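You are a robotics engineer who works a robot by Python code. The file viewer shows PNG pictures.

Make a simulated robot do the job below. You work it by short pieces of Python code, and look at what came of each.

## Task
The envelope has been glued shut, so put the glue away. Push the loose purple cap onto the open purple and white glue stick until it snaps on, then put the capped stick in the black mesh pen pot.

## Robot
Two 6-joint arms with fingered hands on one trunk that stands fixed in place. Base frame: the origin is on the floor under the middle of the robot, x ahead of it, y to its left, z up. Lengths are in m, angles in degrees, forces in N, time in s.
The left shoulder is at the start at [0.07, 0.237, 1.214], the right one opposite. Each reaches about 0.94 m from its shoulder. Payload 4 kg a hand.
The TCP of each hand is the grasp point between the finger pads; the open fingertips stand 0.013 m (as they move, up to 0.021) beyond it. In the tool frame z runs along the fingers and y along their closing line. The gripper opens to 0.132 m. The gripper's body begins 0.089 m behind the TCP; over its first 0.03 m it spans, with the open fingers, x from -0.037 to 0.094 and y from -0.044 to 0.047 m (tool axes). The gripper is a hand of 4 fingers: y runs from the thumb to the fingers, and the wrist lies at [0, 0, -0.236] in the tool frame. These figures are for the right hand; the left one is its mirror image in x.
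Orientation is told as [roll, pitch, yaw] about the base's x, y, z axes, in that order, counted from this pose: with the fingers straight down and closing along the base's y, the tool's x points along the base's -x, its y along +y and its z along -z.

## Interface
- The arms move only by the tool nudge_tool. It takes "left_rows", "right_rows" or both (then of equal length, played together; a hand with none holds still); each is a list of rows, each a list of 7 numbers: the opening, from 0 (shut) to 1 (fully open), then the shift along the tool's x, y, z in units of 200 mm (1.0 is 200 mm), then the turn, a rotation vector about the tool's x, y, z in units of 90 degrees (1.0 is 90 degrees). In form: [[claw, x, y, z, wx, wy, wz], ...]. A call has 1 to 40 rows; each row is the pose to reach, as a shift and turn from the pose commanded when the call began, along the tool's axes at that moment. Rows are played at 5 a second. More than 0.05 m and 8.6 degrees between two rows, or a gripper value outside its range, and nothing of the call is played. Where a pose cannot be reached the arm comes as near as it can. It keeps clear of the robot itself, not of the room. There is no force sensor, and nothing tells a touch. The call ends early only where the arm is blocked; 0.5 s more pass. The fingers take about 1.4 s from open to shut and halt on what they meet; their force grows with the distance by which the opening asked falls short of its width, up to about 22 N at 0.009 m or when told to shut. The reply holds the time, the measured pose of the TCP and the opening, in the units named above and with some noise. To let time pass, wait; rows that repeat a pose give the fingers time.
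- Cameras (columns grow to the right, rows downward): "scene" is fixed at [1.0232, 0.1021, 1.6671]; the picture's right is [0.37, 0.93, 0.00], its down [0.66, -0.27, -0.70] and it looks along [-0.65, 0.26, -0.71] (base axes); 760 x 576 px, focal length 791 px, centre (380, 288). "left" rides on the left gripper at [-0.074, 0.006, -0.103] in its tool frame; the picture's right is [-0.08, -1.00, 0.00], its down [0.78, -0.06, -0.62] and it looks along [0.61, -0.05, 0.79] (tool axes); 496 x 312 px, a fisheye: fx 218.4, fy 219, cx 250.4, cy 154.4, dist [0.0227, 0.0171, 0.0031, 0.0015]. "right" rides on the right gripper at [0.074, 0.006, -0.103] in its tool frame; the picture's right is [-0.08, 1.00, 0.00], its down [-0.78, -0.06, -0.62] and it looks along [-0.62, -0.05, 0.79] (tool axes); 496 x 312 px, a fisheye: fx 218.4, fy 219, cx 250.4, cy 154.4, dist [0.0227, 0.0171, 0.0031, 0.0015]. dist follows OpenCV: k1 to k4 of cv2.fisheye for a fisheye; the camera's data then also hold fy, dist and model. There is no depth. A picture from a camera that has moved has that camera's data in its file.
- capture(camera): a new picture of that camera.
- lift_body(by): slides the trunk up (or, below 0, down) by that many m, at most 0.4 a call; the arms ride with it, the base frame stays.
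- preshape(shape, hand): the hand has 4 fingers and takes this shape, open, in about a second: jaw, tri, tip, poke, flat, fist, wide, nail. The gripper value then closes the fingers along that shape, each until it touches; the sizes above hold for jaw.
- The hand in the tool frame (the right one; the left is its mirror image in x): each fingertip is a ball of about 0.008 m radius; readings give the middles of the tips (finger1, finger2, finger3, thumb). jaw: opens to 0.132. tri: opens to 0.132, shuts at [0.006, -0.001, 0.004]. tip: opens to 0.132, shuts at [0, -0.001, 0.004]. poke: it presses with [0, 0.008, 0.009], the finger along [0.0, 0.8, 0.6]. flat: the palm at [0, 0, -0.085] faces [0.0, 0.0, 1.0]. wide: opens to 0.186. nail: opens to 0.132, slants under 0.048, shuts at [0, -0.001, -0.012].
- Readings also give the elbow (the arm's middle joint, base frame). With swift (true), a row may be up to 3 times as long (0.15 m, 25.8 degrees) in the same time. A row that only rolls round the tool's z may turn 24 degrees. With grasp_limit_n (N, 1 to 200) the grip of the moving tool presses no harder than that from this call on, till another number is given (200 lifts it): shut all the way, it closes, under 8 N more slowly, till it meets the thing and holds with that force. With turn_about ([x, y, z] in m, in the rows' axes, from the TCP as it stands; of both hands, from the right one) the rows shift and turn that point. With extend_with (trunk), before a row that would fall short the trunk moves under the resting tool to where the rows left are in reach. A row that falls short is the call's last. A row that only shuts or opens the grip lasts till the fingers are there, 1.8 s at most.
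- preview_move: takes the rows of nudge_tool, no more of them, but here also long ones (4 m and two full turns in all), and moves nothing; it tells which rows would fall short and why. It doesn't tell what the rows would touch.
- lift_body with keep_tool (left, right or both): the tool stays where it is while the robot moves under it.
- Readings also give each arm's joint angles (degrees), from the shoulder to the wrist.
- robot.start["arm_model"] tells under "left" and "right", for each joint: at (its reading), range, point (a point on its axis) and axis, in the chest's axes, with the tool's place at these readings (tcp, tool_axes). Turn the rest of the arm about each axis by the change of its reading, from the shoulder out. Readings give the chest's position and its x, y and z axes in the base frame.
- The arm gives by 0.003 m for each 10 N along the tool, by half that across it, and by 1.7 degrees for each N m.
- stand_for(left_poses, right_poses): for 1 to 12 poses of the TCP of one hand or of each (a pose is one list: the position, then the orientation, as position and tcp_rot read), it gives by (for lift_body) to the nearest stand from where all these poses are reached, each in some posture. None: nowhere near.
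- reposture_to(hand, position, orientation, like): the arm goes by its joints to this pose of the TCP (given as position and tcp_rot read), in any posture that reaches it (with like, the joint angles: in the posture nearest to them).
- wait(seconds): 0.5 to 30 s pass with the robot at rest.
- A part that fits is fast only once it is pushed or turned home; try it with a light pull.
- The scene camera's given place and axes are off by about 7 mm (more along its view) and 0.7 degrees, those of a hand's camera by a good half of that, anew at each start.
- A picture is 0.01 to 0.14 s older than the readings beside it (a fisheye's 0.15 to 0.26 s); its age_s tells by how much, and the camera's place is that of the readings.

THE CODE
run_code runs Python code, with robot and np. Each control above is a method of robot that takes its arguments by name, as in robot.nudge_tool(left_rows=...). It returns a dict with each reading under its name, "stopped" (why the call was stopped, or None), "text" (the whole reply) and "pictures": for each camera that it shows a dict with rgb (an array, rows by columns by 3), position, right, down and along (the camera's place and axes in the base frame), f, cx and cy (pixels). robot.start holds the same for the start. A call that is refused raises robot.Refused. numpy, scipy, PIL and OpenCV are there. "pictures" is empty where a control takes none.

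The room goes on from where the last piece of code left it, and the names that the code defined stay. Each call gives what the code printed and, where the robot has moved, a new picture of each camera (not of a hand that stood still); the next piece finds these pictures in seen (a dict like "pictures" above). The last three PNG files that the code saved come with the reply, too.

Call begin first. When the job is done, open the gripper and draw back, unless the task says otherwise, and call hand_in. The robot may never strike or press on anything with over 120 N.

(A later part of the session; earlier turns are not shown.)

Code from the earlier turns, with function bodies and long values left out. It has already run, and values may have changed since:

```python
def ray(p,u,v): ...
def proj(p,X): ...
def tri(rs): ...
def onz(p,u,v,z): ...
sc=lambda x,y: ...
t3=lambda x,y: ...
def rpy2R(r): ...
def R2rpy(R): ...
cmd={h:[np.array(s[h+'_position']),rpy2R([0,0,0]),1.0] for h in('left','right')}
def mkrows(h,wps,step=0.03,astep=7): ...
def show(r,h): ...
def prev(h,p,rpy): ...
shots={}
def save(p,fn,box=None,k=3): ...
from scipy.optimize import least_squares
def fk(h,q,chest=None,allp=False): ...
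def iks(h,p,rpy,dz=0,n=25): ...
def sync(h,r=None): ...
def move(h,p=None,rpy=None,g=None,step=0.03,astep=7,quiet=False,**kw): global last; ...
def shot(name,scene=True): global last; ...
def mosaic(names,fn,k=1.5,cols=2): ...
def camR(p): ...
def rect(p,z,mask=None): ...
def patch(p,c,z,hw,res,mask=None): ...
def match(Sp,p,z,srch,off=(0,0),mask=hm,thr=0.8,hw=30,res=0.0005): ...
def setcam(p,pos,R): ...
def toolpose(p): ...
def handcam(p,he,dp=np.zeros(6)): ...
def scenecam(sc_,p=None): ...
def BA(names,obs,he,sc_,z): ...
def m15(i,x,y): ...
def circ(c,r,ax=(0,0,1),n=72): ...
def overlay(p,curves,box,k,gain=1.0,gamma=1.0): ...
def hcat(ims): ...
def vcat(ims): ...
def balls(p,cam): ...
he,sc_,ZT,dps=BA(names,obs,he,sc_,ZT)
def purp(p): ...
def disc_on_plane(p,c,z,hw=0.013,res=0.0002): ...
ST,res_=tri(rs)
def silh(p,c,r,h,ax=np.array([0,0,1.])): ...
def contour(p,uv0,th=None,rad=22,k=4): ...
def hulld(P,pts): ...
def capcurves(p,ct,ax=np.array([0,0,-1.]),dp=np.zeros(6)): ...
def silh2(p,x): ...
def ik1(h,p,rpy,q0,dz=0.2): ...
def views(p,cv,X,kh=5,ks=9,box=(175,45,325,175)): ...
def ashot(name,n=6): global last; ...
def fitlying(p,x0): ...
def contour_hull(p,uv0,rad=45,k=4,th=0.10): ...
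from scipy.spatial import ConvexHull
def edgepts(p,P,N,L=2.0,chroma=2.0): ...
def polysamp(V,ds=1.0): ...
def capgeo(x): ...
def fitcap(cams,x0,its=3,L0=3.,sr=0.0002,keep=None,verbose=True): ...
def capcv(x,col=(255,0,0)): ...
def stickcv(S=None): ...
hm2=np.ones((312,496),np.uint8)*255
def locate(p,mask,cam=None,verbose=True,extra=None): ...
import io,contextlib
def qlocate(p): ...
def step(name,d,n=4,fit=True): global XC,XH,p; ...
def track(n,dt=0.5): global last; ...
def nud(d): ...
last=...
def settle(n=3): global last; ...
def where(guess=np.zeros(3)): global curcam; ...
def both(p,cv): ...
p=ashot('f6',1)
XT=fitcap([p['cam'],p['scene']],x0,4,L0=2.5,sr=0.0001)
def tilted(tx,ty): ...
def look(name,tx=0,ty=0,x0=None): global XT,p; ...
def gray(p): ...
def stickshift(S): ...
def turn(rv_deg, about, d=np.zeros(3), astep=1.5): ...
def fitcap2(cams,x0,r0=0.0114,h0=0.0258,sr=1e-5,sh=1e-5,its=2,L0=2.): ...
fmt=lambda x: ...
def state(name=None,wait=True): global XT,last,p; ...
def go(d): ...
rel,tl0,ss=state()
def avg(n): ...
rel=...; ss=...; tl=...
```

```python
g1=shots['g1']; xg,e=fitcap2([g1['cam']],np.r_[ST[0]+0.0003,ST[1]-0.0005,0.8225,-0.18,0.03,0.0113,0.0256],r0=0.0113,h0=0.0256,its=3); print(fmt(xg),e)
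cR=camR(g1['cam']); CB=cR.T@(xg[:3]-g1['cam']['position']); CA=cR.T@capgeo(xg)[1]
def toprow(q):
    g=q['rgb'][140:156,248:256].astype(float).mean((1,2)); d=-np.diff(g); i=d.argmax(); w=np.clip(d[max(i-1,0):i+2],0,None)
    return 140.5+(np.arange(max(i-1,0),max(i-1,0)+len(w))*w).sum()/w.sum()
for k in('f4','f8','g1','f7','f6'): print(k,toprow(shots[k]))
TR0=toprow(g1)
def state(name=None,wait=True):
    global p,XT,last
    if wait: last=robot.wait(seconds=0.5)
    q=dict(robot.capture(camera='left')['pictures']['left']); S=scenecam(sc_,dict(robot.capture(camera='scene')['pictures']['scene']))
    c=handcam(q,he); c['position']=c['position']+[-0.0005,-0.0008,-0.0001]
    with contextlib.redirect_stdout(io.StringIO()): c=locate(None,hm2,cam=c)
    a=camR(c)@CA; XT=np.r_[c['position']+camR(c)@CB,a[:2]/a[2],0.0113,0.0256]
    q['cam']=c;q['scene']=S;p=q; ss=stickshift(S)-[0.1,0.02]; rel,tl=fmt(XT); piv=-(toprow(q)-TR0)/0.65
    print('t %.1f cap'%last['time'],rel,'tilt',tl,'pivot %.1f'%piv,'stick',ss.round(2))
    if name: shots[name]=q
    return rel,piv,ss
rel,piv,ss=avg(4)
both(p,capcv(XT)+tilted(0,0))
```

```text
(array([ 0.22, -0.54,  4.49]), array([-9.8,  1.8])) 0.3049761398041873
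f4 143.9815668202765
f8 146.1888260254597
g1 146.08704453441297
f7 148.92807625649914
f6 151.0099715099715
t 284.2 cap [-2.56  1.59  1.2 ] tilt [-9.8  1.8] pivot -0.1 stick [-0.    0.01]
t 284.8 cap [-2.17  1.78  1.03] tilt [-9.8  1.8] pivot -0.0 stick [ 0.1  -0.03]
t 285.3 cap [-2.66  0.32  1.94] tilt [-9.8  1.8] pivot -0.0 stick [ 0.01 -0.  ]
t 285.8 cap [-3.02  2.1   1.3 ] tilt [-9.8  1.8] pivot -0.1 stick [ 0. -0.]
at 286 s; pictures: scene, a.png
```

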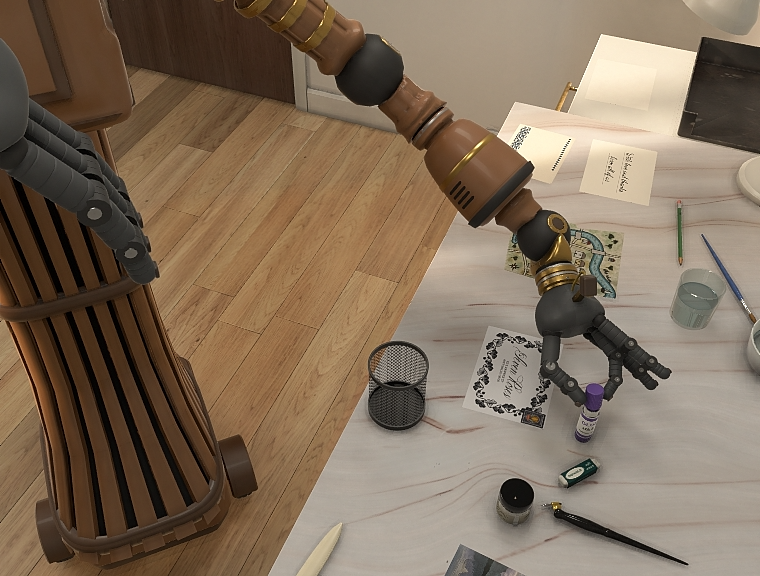

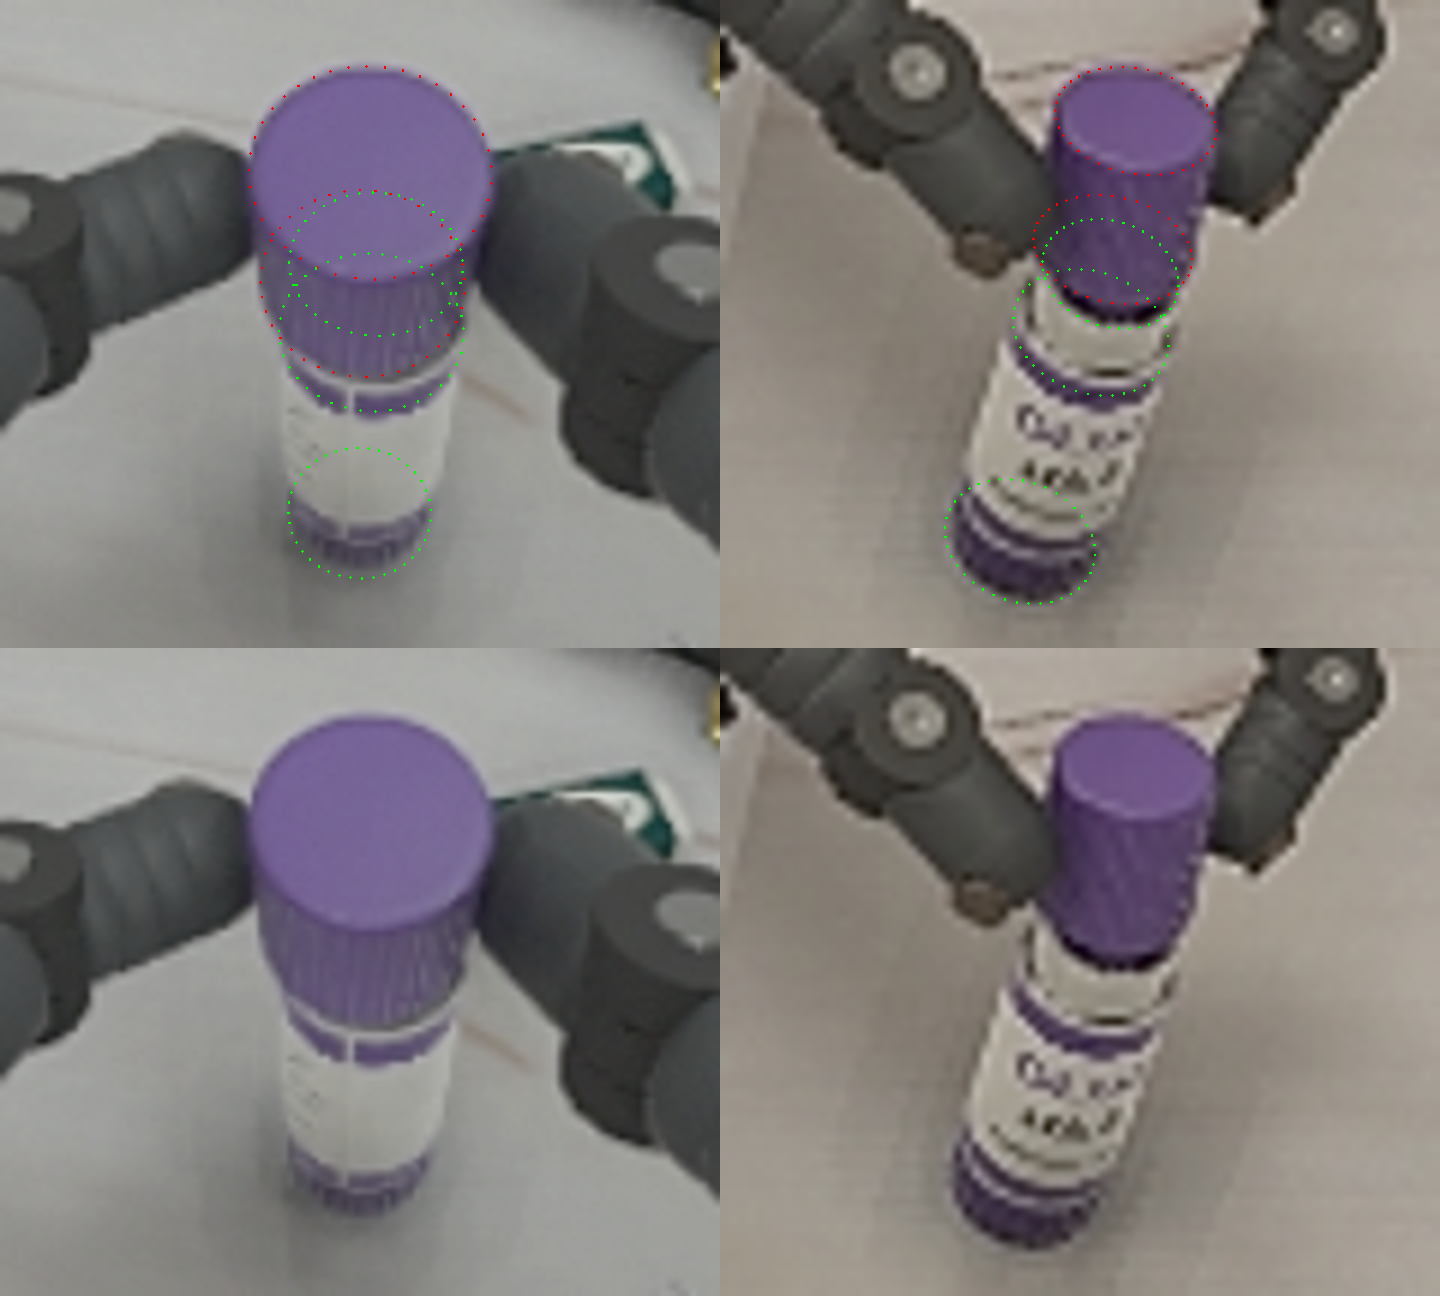

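```python
go([0.6,-0.7,0]); rel,piv,ss=avg(3)
go([0.4*(-1.2-rel[0]),0.4*(0.2-rel[1]),0.4-rel[2]]); rel,piv,ss=avg(3)
if abs(piv)<2 and np.hypot(*ss)<1.5:
    for i in range(5):
        go([0.8,-0.17+0.3*(-0.2*rel[0]-rel[1]),0]); rel,piv,ss=avg(2)
        if np.hypot(*ss)>1.2 or abs(piv)>2: break
both(p,capcv(XT)+tilted(ss[0]/69,ss[1]/69))
```

```text
t 286.9 cap [-1.66  0.73  0.25] tilt [-9.9  1.9] pivot -0.0 stick [ 0. -0.]
t 287.4 cap [-3.12  2.1   0.9 ] tilt [-9.8  1.8] pivot -0.0 stick [ 0.02 -0.  ]
t 287.9 cap [-0.98 -0.13  0.04] tilt [-9.8  1.8] pivot -0.0 stick [ 0.01 -0.  ]
t 288.9 cap [-2.18  0.97  1.52] tilt [-9.9  1.8] pivot -0.0 stick [ 0.03 -0.01]
t 289.4 cap [-2.09  1.27  1.22] tilt [-9.8  1.9] pivot -0.0 stick [ 0.02 -0.  ]
t 289.9 cap [-2.06 -0.99  1.75] tilt [-9.9  1.9] pivot -0.1 stick [ 0.02 -0.  ]
t 291.1 cap [-0.82  0.57  2.36] tilt [-9.9  1.8] pivot -0.0 stick [ 0.02 -0.01]
t 291.6 cap [-0.56  0.75  1.8 ] tilt [-9.9  1.8] pivot -0.0 stick [0.01 0.  ]
t 293.1 cap [ 0.63 -0.41  1.81] tilt [-9.9  1.8] pivot 3.7 stick [-1.34  1.11]
t 293.6 cap [ 0.15 -0.42  1.62] tilt [-9.9  1.8] pivot 3.3 stick [-1.67  1.32]
at 294 s; pictures: scene, a.png
```

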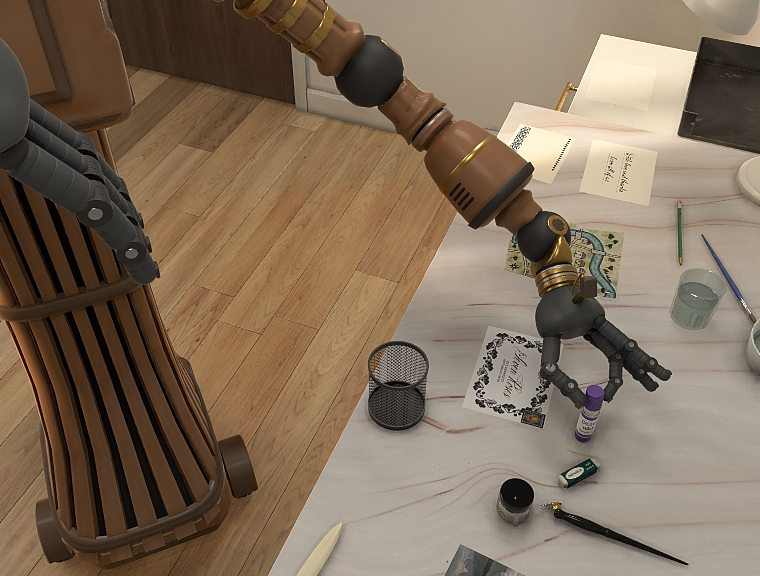

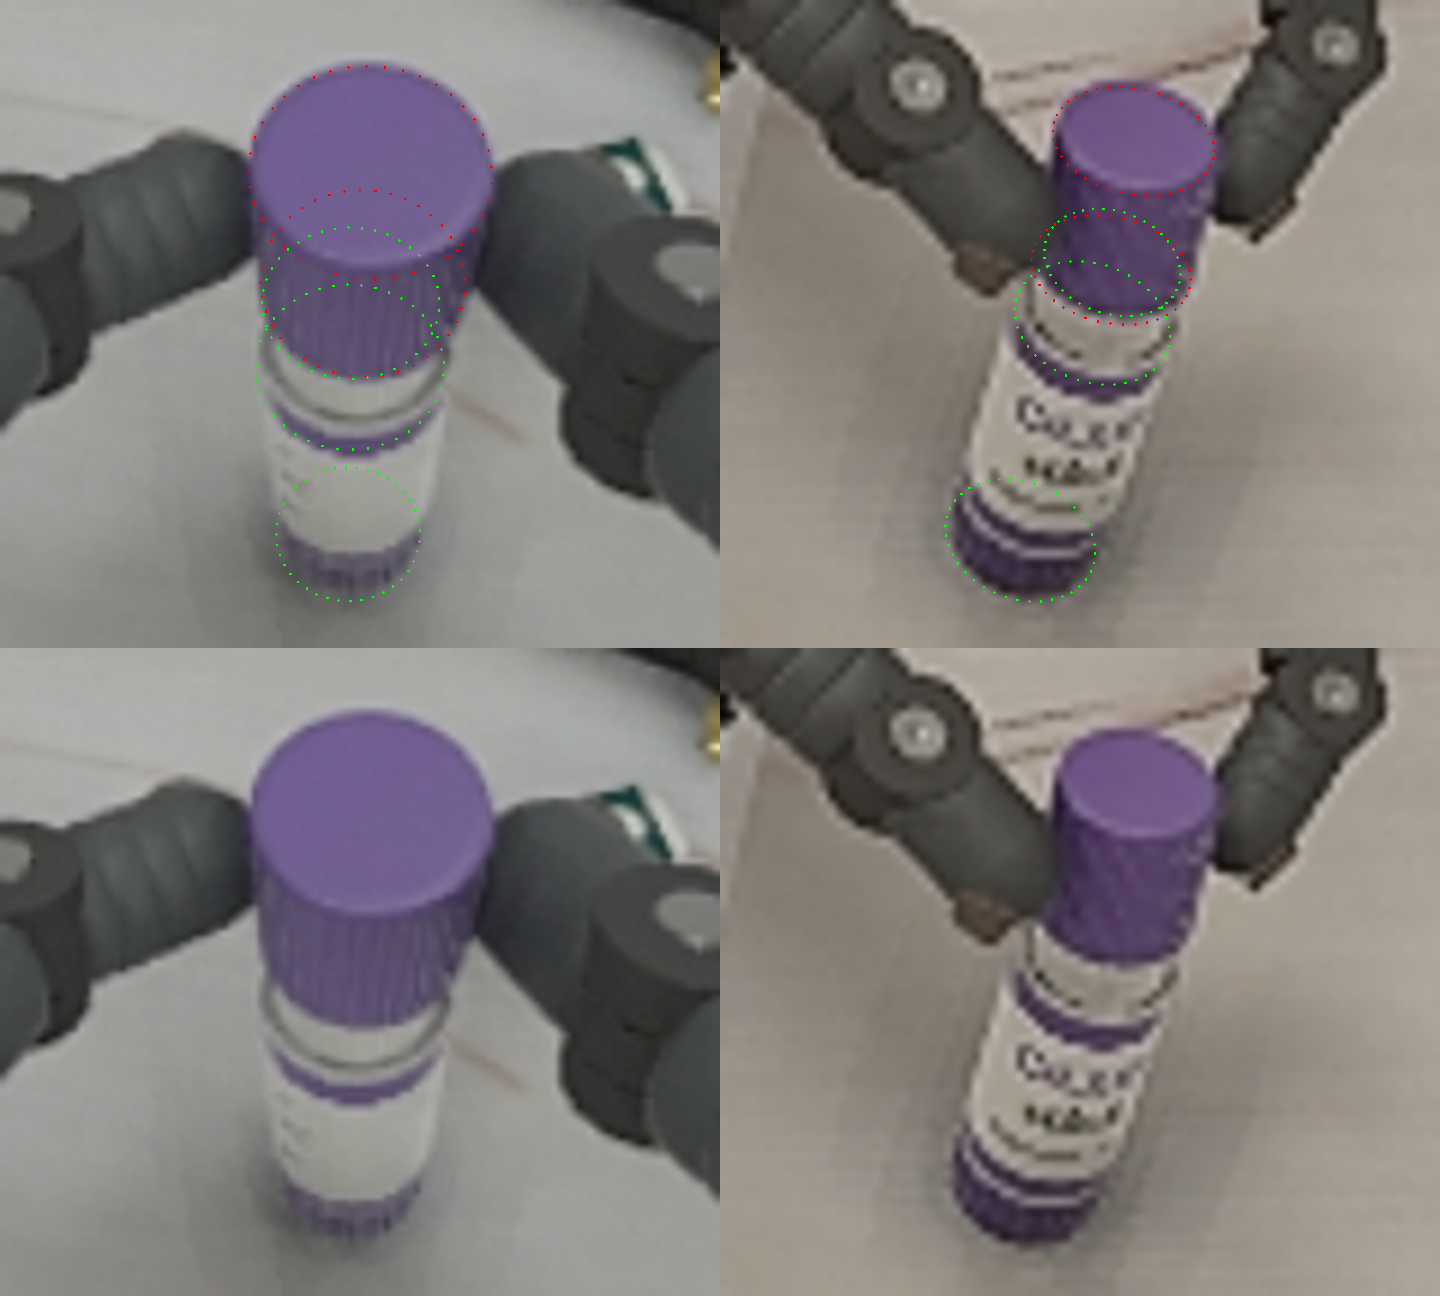

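```python
go([0,0,2]); state(); go([-1,0,3]); rel,piv,ss=avg(2)
uy=np.array([np.sin(np.radians(12)),np.cos(np.radians(12)),0])
turn(-uy*(9+piv),XT[:3].copy(),[-1.0,0.3,0]); rel,piv,ss=avg(3); print(last['left_joint angles'],last['left_tcp_rot'])
xg,e=fitcap2([p['cam']],XT,r0=0.0113,h0=0.0256,its=3); print(fmt(xg),e)
both(p,capcv(xg)+tilted(ss[0]/69,ss[1]/69))
```

```text
t 294.8 cap [-0.83 -1.03  3.98] tilt [-9.9  1.8] pivot -0.0 stick [-0.01 -0.01]
t 296.5 cap [-0.68 -1.03  6.38] tilt [-9.8  1.8] pivot 0.0 stick [-0.01 -0.  ]
t 297.0 cap [-0.44 -1.03  6.34] tilt [-9.8  1.8] pivot 0.0 stick [0. 0.]
t 299.3 cap [-1.43 -0.24  5.86] tilt [-19.2   3.7] pivot 0.0 stick [-0.    0.01]
t 299.8 cap [-1.59 -0.28  5.89] tilt [-19.1   3.6] pivot 0.1 stick [0.01 0.01]
t 300.3 cap [-0.38 -1.6   5.31] tilt [-19.3   3.6] pivot 0.1 stick [0.01 0.02]
[3.9, 41.8, 0.0, 40.9, 155.0, -47.6, -34.7] [12.9, -78.4, -24.2]
(array([-0.48, -1.62,  5.34]), array([-19.2,   3.5])) 0.3073904229605012
at 300 s; pictures: scene, left, a.png
```

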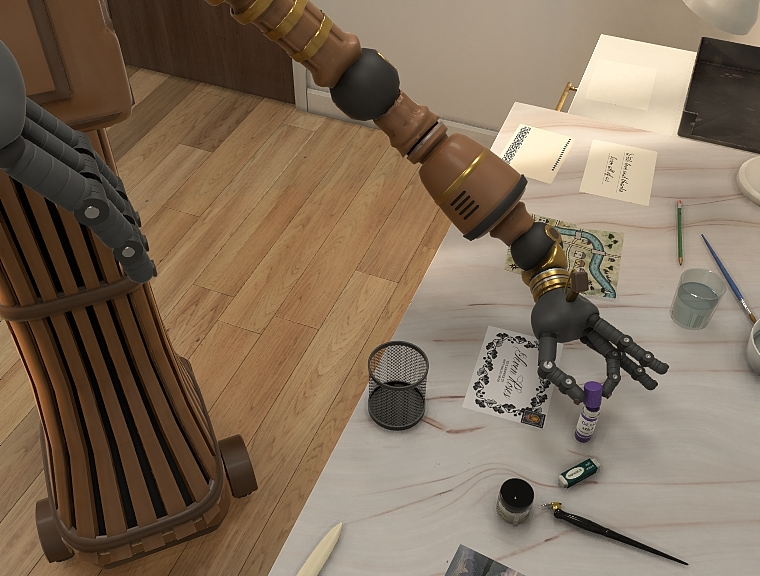

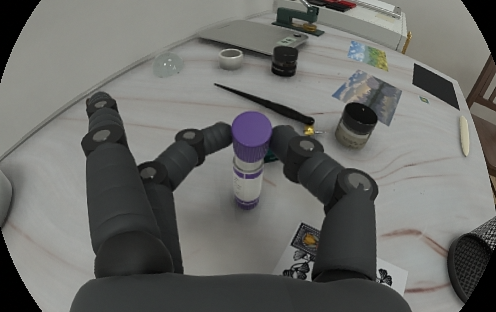

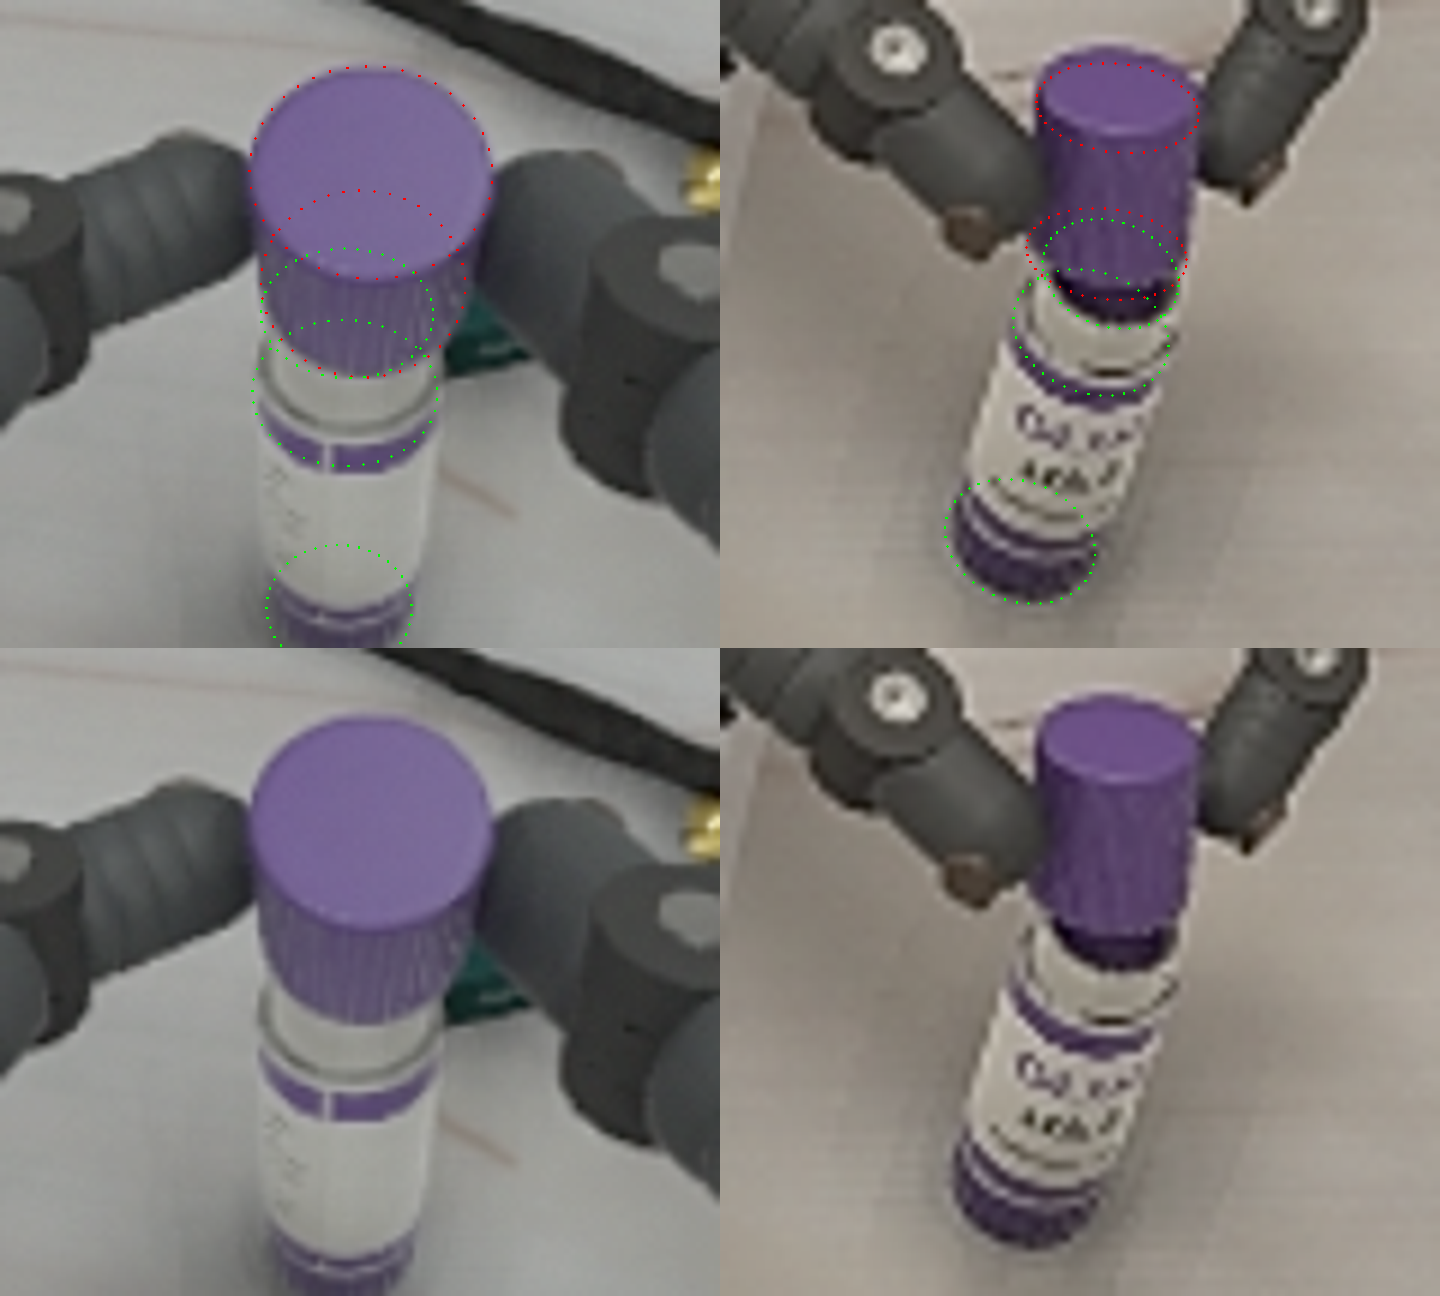

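```python
go([-1.7,1.2,0]); rel,piv,ss=avg(3)
go([0.7*(-3-rel[0]),0.7*(0.6-rel[1]),-2]); rel,piv,ss=avg(3)
go([0.5*(-3-rel[0]),0.5*(0.6-rel[1]),1.3-rel[2]]); rel,piv,ss=avg(4)
both(p,capcv(XT)+tilted(ss[0]/69,ss[1]/69))
```

```text
t 301.9 cap [-3.43  0.79  6.78] tilt [-19.1   3.6] pivot 0.1 stick [0.01 0.01]
t 302.4 cap [-3.51  0.82  6.76] tilt [-19.1   3.6] pivot 0.1 stick [0.01 0.01]
t 302.9 cap [-3.94  1.09  5.98] tilt [-19.1   3.6] pivot 0.1 stick [0.   0.02]
t 304.5 cap [-3.75  0.33  4.97] tilt [-19.1   3.6] pivot 0.1 stick [-0.    0.01]
t 305.0 cap [-3.7   0.51  4.68] tilt [-19.1   3.6] pivot 0.1 stick [0.   0.01]
t 305.5 cap [-3.81  0.59  4.8 ] tilt [-19.1   3.6] pivot 0.1 stick [-0.01  0.02]
t 307.2 cap [-2.55  0.97  0.36] tilt [-19.2   3.6] pivot 0.1 stick [0.01 0.02]
t 307.7 cap [-3.06  0.97  0.89] tilt [-19.1   3.5] pivot 0.1 stick [0. 0.]
t 308.2 cap [-2.73  1.02  0.51] tilt [-19.2   3.6] pivot 0.1 stick [-0.    0.01]
t 308.7 cap [-2.62  0.9  -0.03] tilt [-19.2   3.5] pivot 0.0 stick [-0.    0.01]
at 309 s; pictures: scene, left, a.png
```

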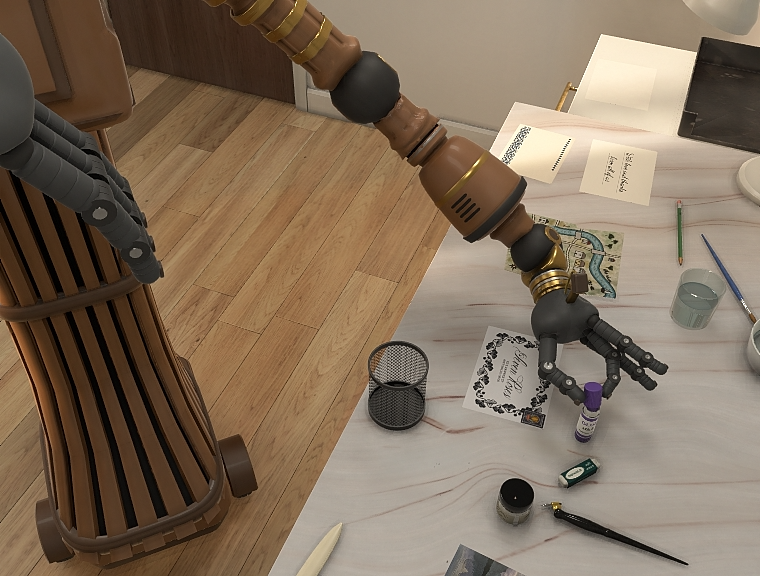

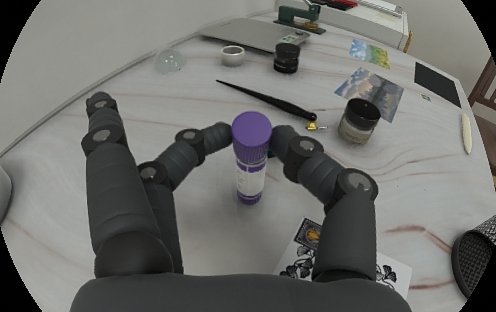

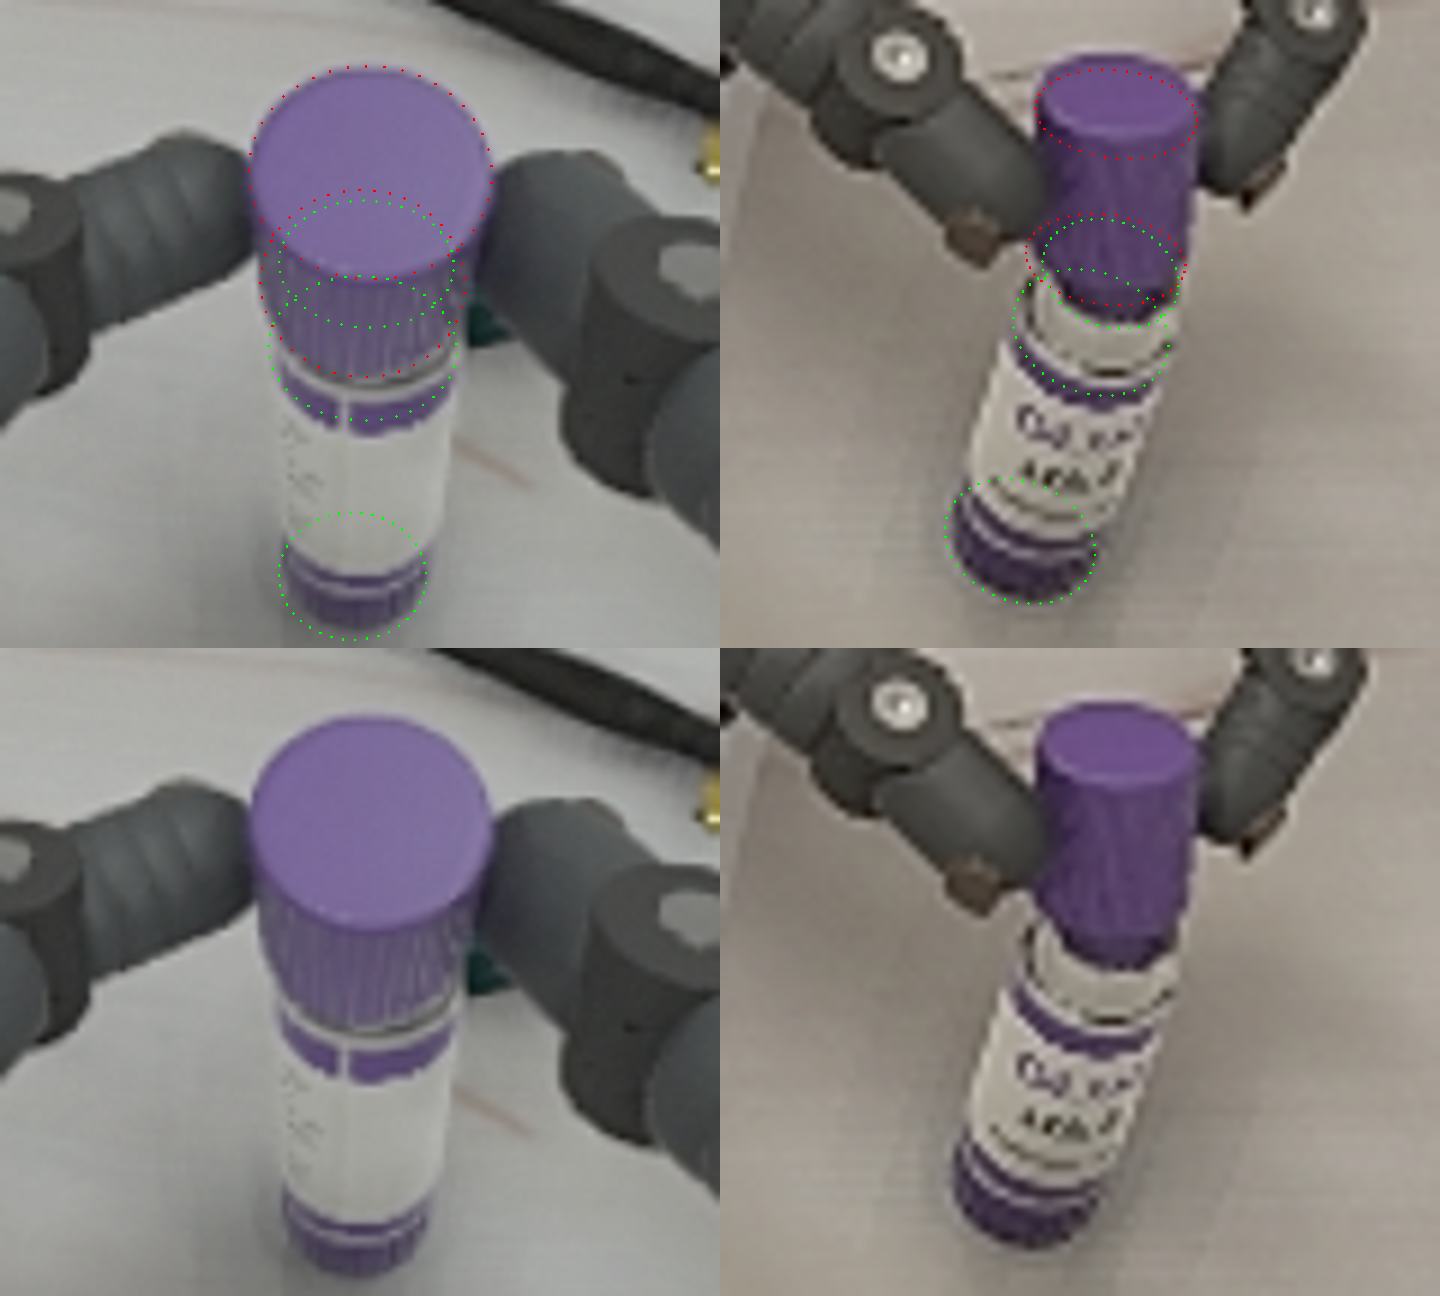

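```python
def scenefix(q,x):
    # slide the cap along the hand camera's ray till its top face fits the scene picture
    b,a,r,h=capgeo(x); d=q['cam']['position']-b; d/=np.linalg.norm(d); S=q['scene']; s_=0.001
    for it in range(3):
        T=proj(S,circ(b+d*s_+a*h,r,a,48))[:-1]; P,N=polysamp(T); c=T.mean(0); m=np.abs(N[:,1])>0.6
        E=edgepts(S,P[m],N[m],2.0 if it==0 else 1.3)
        s_=least_squares(lambda y:hulld(proj(S,circ(b+d*y[0]/1000+a*h,r,a,48)),E)/0.3,[s_*1000],loss='soft_l1').x[0]/1000
    return d*s_*1000
_state=state
def state(name=None,wait=True):
    with contextlib.redirect_stdout(io.StringIO()): rel,piv,ss=_state(name,wait)
    f=scenefix(p,XT)
    print('t %.1f cap'%last['time'],rel,'scene-fixed',(rel+f).round(1),'tilt',fmt(XT)[1],'pivot %.1f'%piv,'stick',ss.round(2))
    return rel+f,piv,ss
print(scenefix(g1,np.r_[g1['cam']['position']+camR(g1['cam'])@CB,-0.171,0.031,0.0113,0.0256]))
rel,piv,ss=avg(3)
for i in range(8):
    go([1.0,-0.25,0]); rel,piv,ss=avg(2)
    if np.hypot(*ss)>1.2 or abs(piv)>2: break
both(p,capcv(XT)+tilted(ss[0]/69,ss[1]/69))
```

```text
[-0.2935  0.0668  0.4462]
t 309.2 cap [-2.95  0.29  1.  ] scene-fixed [-3.2  0.3  1.3] tilt [-19.1   3.6] pivot 0.0 stick [-0.01  0.  ]
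t 309.7 cap [-2.92  0.23  0.55] scene-fixed [-3.5  0.4  1.2] tilt [-19.1   3.6] pivot 0.1 stick [-0.01  0.  ]
t 310.2 cap [-2.68  0.34  0.36] scene-fixed [-3.6  0.5  1.4] tilt [-19.2   3.7] pivot 0.1 stick [-0.01  0.01]
t 311.7 cap [-1.25  0.56  0.26] scene-fixed [-2.2  0.8  1.3] tilt [-19.1   3.7] pivot 0.1 stick [0.   0.01]
t 312.2 cap [-1.34  0.68  0.26] scene-fixed [-2.2  0.9  1.2] tilt [-19.1   3.6] pivot 0.0 stick [-0.    0.01]
t 313.4 cap [-1.59 -0.33  1.15] scene-fixed [-2.1 -0.2  1.7] tilt [-19.1   3.5] pivot 0.1 stick [-0.  0.]
t 313.9 cap [-1.21 -0.07  0.85] scene-fixed [-1.9  0.1  1.7] tilt [-19.2   3.6] pivot 0.0 stick [-0. -0.]
t 315.1 cap [ 0.69 -0.28  0.27] scene-fixed [-0.1 -0.1  1.2] tilt [-19.2   3.6] pivot 0.1 stick [0.   0.01]
t 315.6 cap [ 0.83 -0.19 -0.05] scene-fixed [-0.2  0.   1.1] tilt [-19.2   3.6] pivot 0.1 stick [0.   0.01]
t 316.6 cap [ 0.41 -0.21  0.4 ] scene-fixed [-0.3 -0.   1.2] tilt [-19.2   3.6] pivot 0.0 stick [-0.    0.01]
t 317.1 cap [ 0.33 -0.23  0.46] scene-fixed [-0.4 -0.1  1.2] tilt [-19.2   3.6] pivot 0.1 stick [0.   0.01]
t 318.7 cap [ 2.9  -1.1  -0.21] scene-fixed [ 1.8 -0.8  1.1] tilt [-19.1   3.6] pivot 1.3 stick [ 1.25 -0.34]
t 319.2 cap [ 1.74 -0.54  0.42] scene-fixed [ 1.2 -0.4  1. ] tilt [-19.1   3.6] pivot 1.5 stick [ 0.81 -0.11]
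t 320.1 cap [ 2.82 -0.51  0.28] scene-fixed [ 2.  -0.3  1.2] tilt [-19.2   3.7] pivot 1.5 stick [ 1.59 -0.12]
t 320.6 cap [ 2.52 -0.5   0.62] scene-fixed [ 1.9 -0.4  1.3] tilt [-19.1   3.6] pivot 1.4 stick [ 1.59 -0.04]
at 321 s; pictures: scene, left, a.png
```

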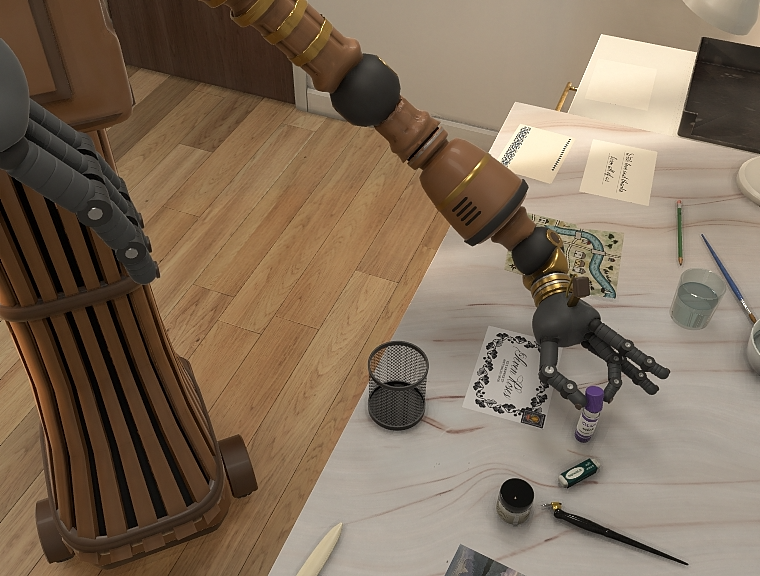

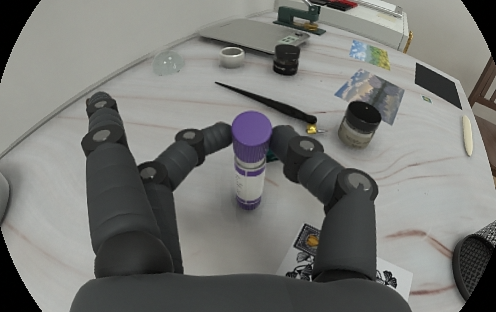

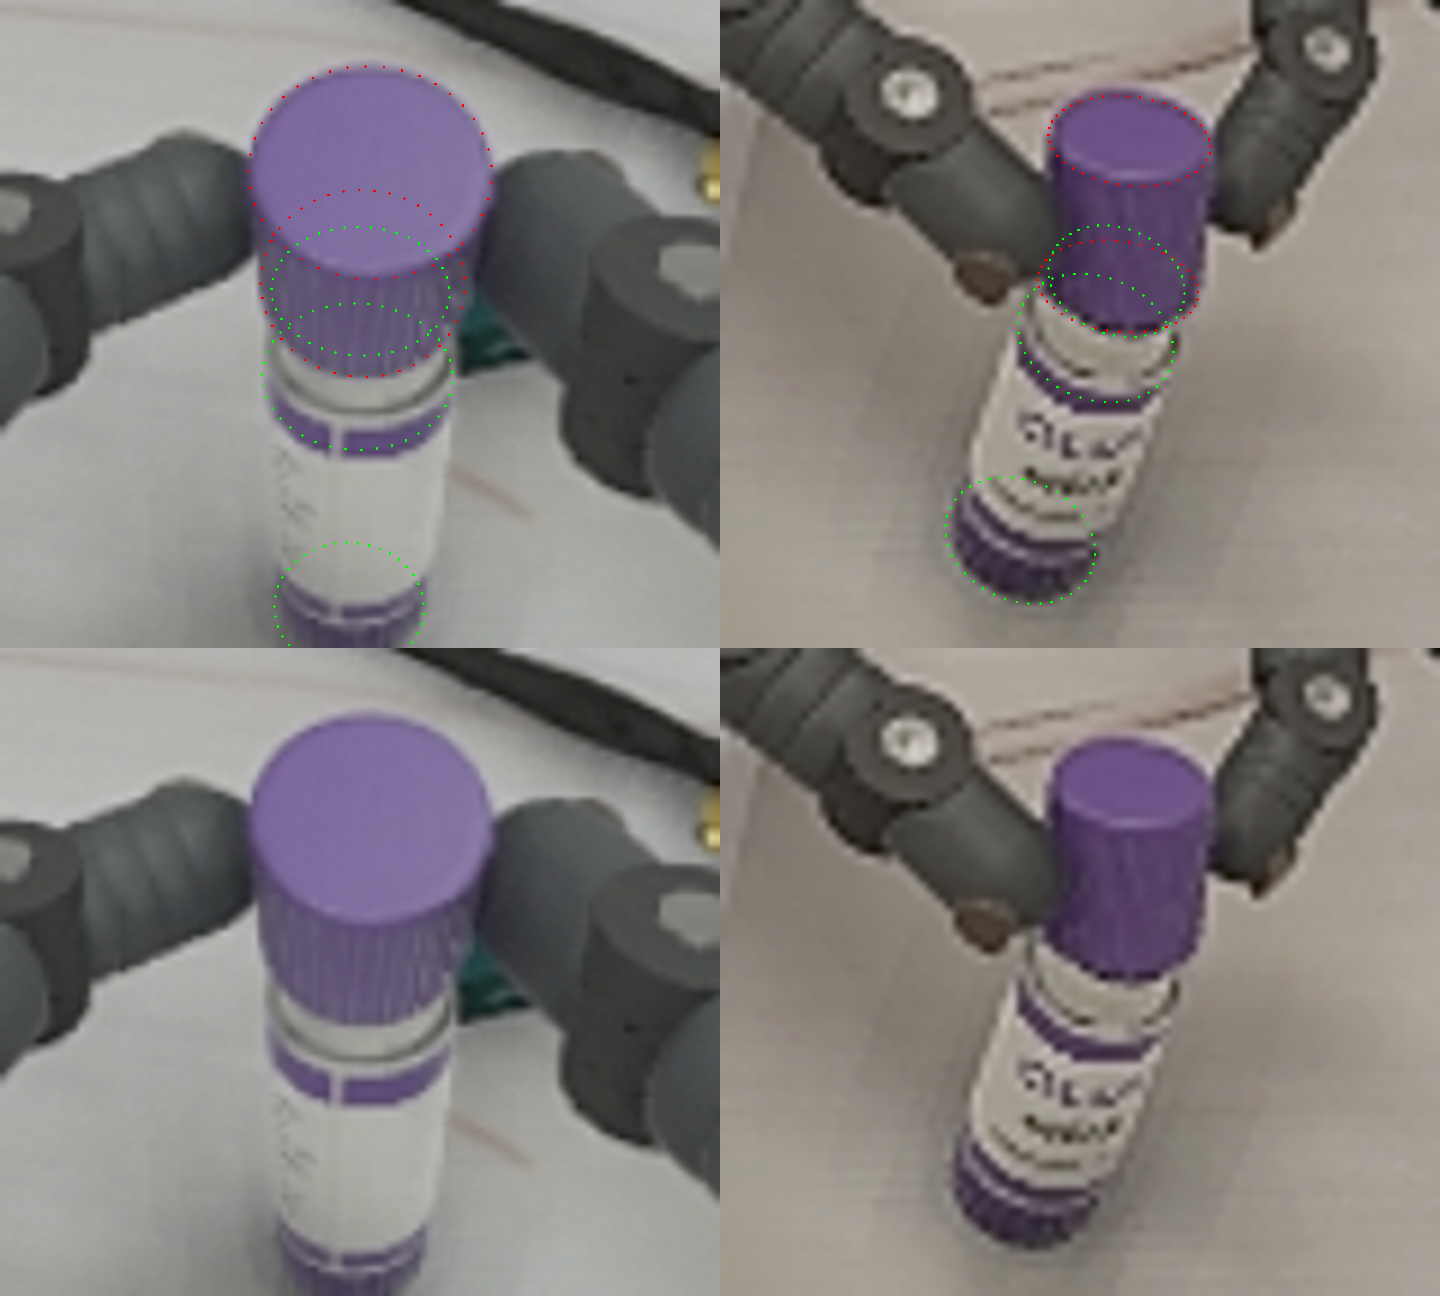

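```python
def lowrim():
    b,a,r,h=capgeo(XT); dn=np.array([0,0,-1.])+a*a[2]; dn/=np.linalg.norm(dn); return b+dn*0.0103
go([0.6,-0.15,0]); rel,piv,ss=avg(2)
for i in range(4):
    turn(uy*3.5,lowrim(),astep=1.0); rel,piv,ss=avg(3)
    if piv<-2 or np.hypot(*ss)>4.5 or np.hypot(*ss)<0.3: print('check'); break
both(p,capcv(XT)+tilted(ss[0]/69,ss[1]/69))
```

```text
t 321.9 cap [ 2.9  -1.03  0.3 ] scene-fixed [ 2.2 -0.9  1. ] tilt [-19.2   3.6] pivot 1.4 stick [ 2.22 -0.22]
t 322.4 cap [ 3.35 -0.71  0.07] scene-fixed [ 2.5 -0.5  1. ] tilt [-19.2   3.6] pivot 1.4 stick [ 2.44 -0.06]
t 324.0 cap [ 4.66 -2.12  0.3 ] scene-fixed [ 4.1 -2.   1. ] tilt [-15.8   2.7] pivot 1.6 stick [ 3.65 -1.77]
t 324.9 cap [ 3.72 -1.77 -0.35] scene-fixed [ 3.1 -1.6  0.4] tilt [-15.8   2.8] pivot 1.6 stick [ 2.85 -1.33]
t 325.4 cap [ 4.72 -1.88  0.58] scene-fixed [ 4.3 -1.8  1.1] tilt [-15.8   2.8] pivot 1.6 stick [ 3.86 -1.48]
t 327.4 cap [ 4.22 -0.83  0.14] scene-fixed [ 4.  -0.8  0.5] tilt [-12.    1.9] pivot 1.6 stick [ 3.21 -0.01]
t 327.9 cap [ 4.22 -0.29  0.56] scene-fixed [ 4.  -0.2  0.9] tilt [-12.    1.9] pivot 1.6 stick [ 2.87 -0.07]
t 328.4 cap [ 3.97 -0.58  0.43] scene-fixed [ 3.7 -0.5  0.9] tilt [-12.    1.9] pivot 1.5 stick [ 2.74 -0.16]
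t 330.2 cap [ 5.42 -1.81 -0.55] scene-fixed [ 5.2 -1.8 -0.2] tilt [-8.4  1.5] pivot 1.5 stick [ 4.31 -1.68]
t 330.7 cap [ 5.62 -1.58 -0.91] scene-fixed [ 5.2 -1.5 -0.2] tilt [-8.5  1.5] pivot 1.4 stick [ 4.25 -1.51]
t 331.2 cap [ 5.49 -1.68 -0.76] scene-fixed [ 5.1 -1.6 -0.1] tilt [-8.4  1.5] pivot 1.5 stick [ 4.2  -1.44]
check
at 331 s; pictures: scene, left, a.png
```

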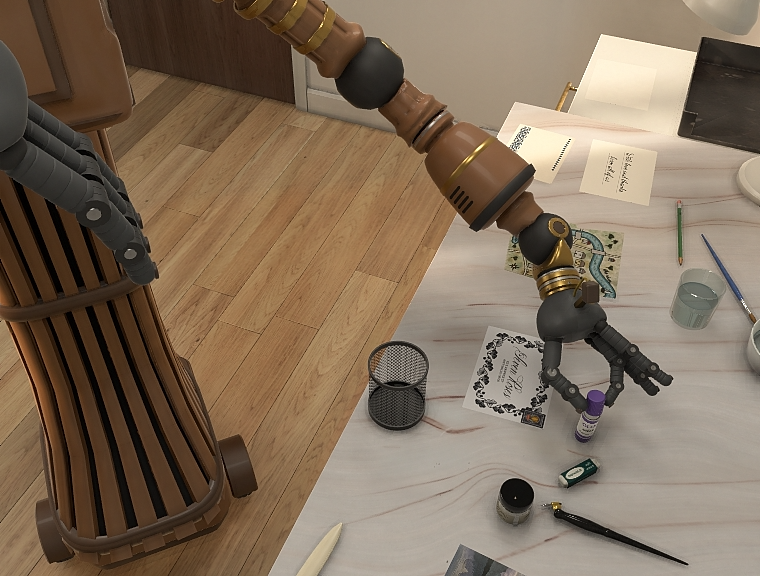

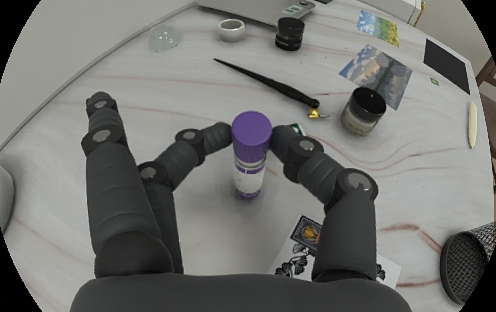

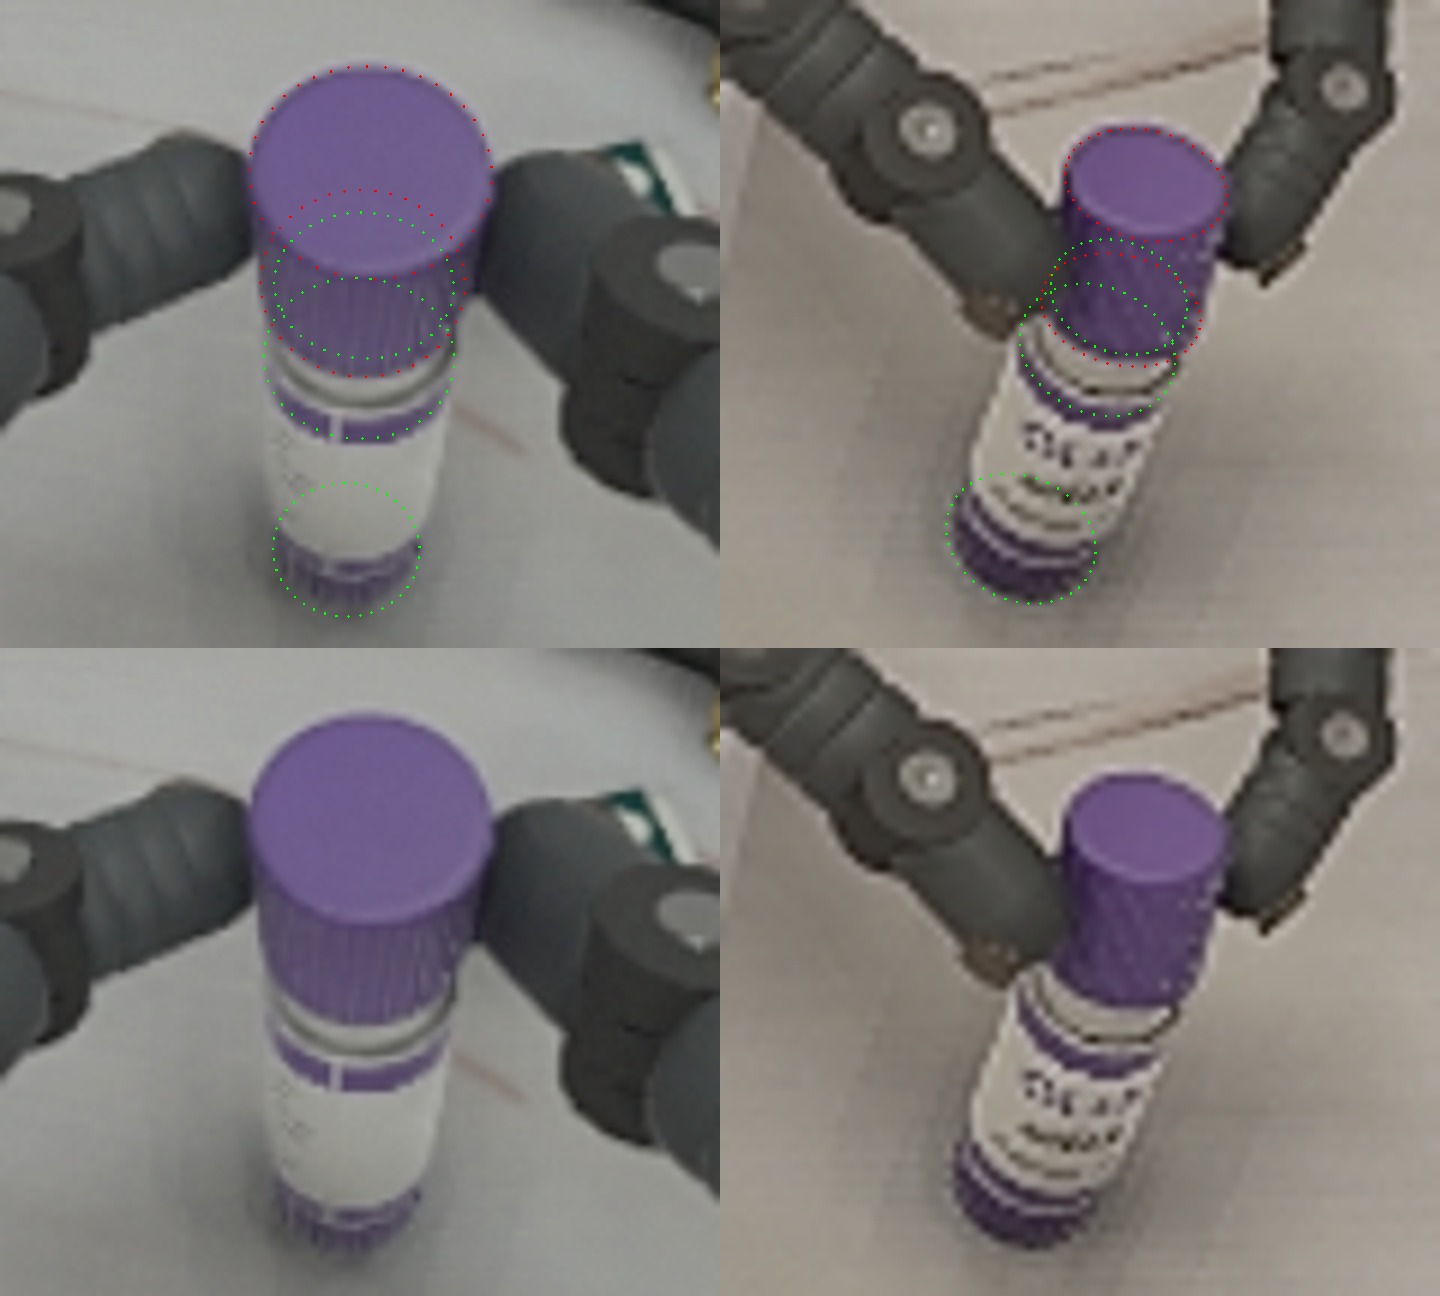

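```python
go([-1.3,0.7,-0.5]); rel,piv,ss=avg(2)
turn(uy*3.5,lowrim(),[-0.7,0.3,-0.5],astep=1.0); rel,piv,ss=avg(3)
if piv>-1.5:
    turn(uy*3.0,lowrim(),[-0.7,0.3,-0.8],astep=1.0); rel,piv,ss=avg(3)
both(p,capcv(XT)+tilted(ss[0]/69,ss[1]/69))
```

```text
t 332.5 cap [ 2.38 -0.02 -0.72] scene-fixed [ 2.1  0.  -0.3] tilt [-8.4  1.5] pivot 1.5 stick [ 1.14 -0.18]
t 333.0 cap [ 3.5  -0.92 -0.6 ] scene-fixed [ 3.2 -0.8 -0.1] tilt [-8.4  1.4] pivot 1.5 stick [ 2.15 -0.57]
t 334.5 cap [ 2.79  0.31 -3.21] scene-fixed [ 1.5  0.6 -0.9] tilt [-5.   0.5] pivot 1.5 stick [0.29 1.54]
t 335.0 cap [ 0.55  1.66 -2.24] scene-fixed [ 0.5  1.7 -2.1] tilt [-4.9  0.4] pivot 0.1 stick [0.43 1.67]
t 335.5 cap [ 2.02  1.09 -2.41] scene-fixed [ 1.6  1.2 -1.7] tilt [-5.   0.5] pivot 1.2 stick [0.85 1.16]
t 337.0 cap [ 1.31  0.66 -3.67] scene-fixed [ 0.9  0.7 -2.9] tilt [-2.  -0.2] pivot 1.1 stick [0.14 0.53]
t 337.5 cap [ 1.65 -0.69 -3.78] scene-fixed [ 1.  -0.6 -2.5] tilt [-1.9 -0.1] pivot 1.4 stick [ 0.21 -0.16]
t 338.0 cap [ 1.11  0.5  -4.3 ] scene-fixed [ 0.3  0.7 -2.6] tilt [-1.9 -0.2] pivot 1.1 stick [-0.2   0.29]
at 338 s; pictures: scene, left, a.png
```

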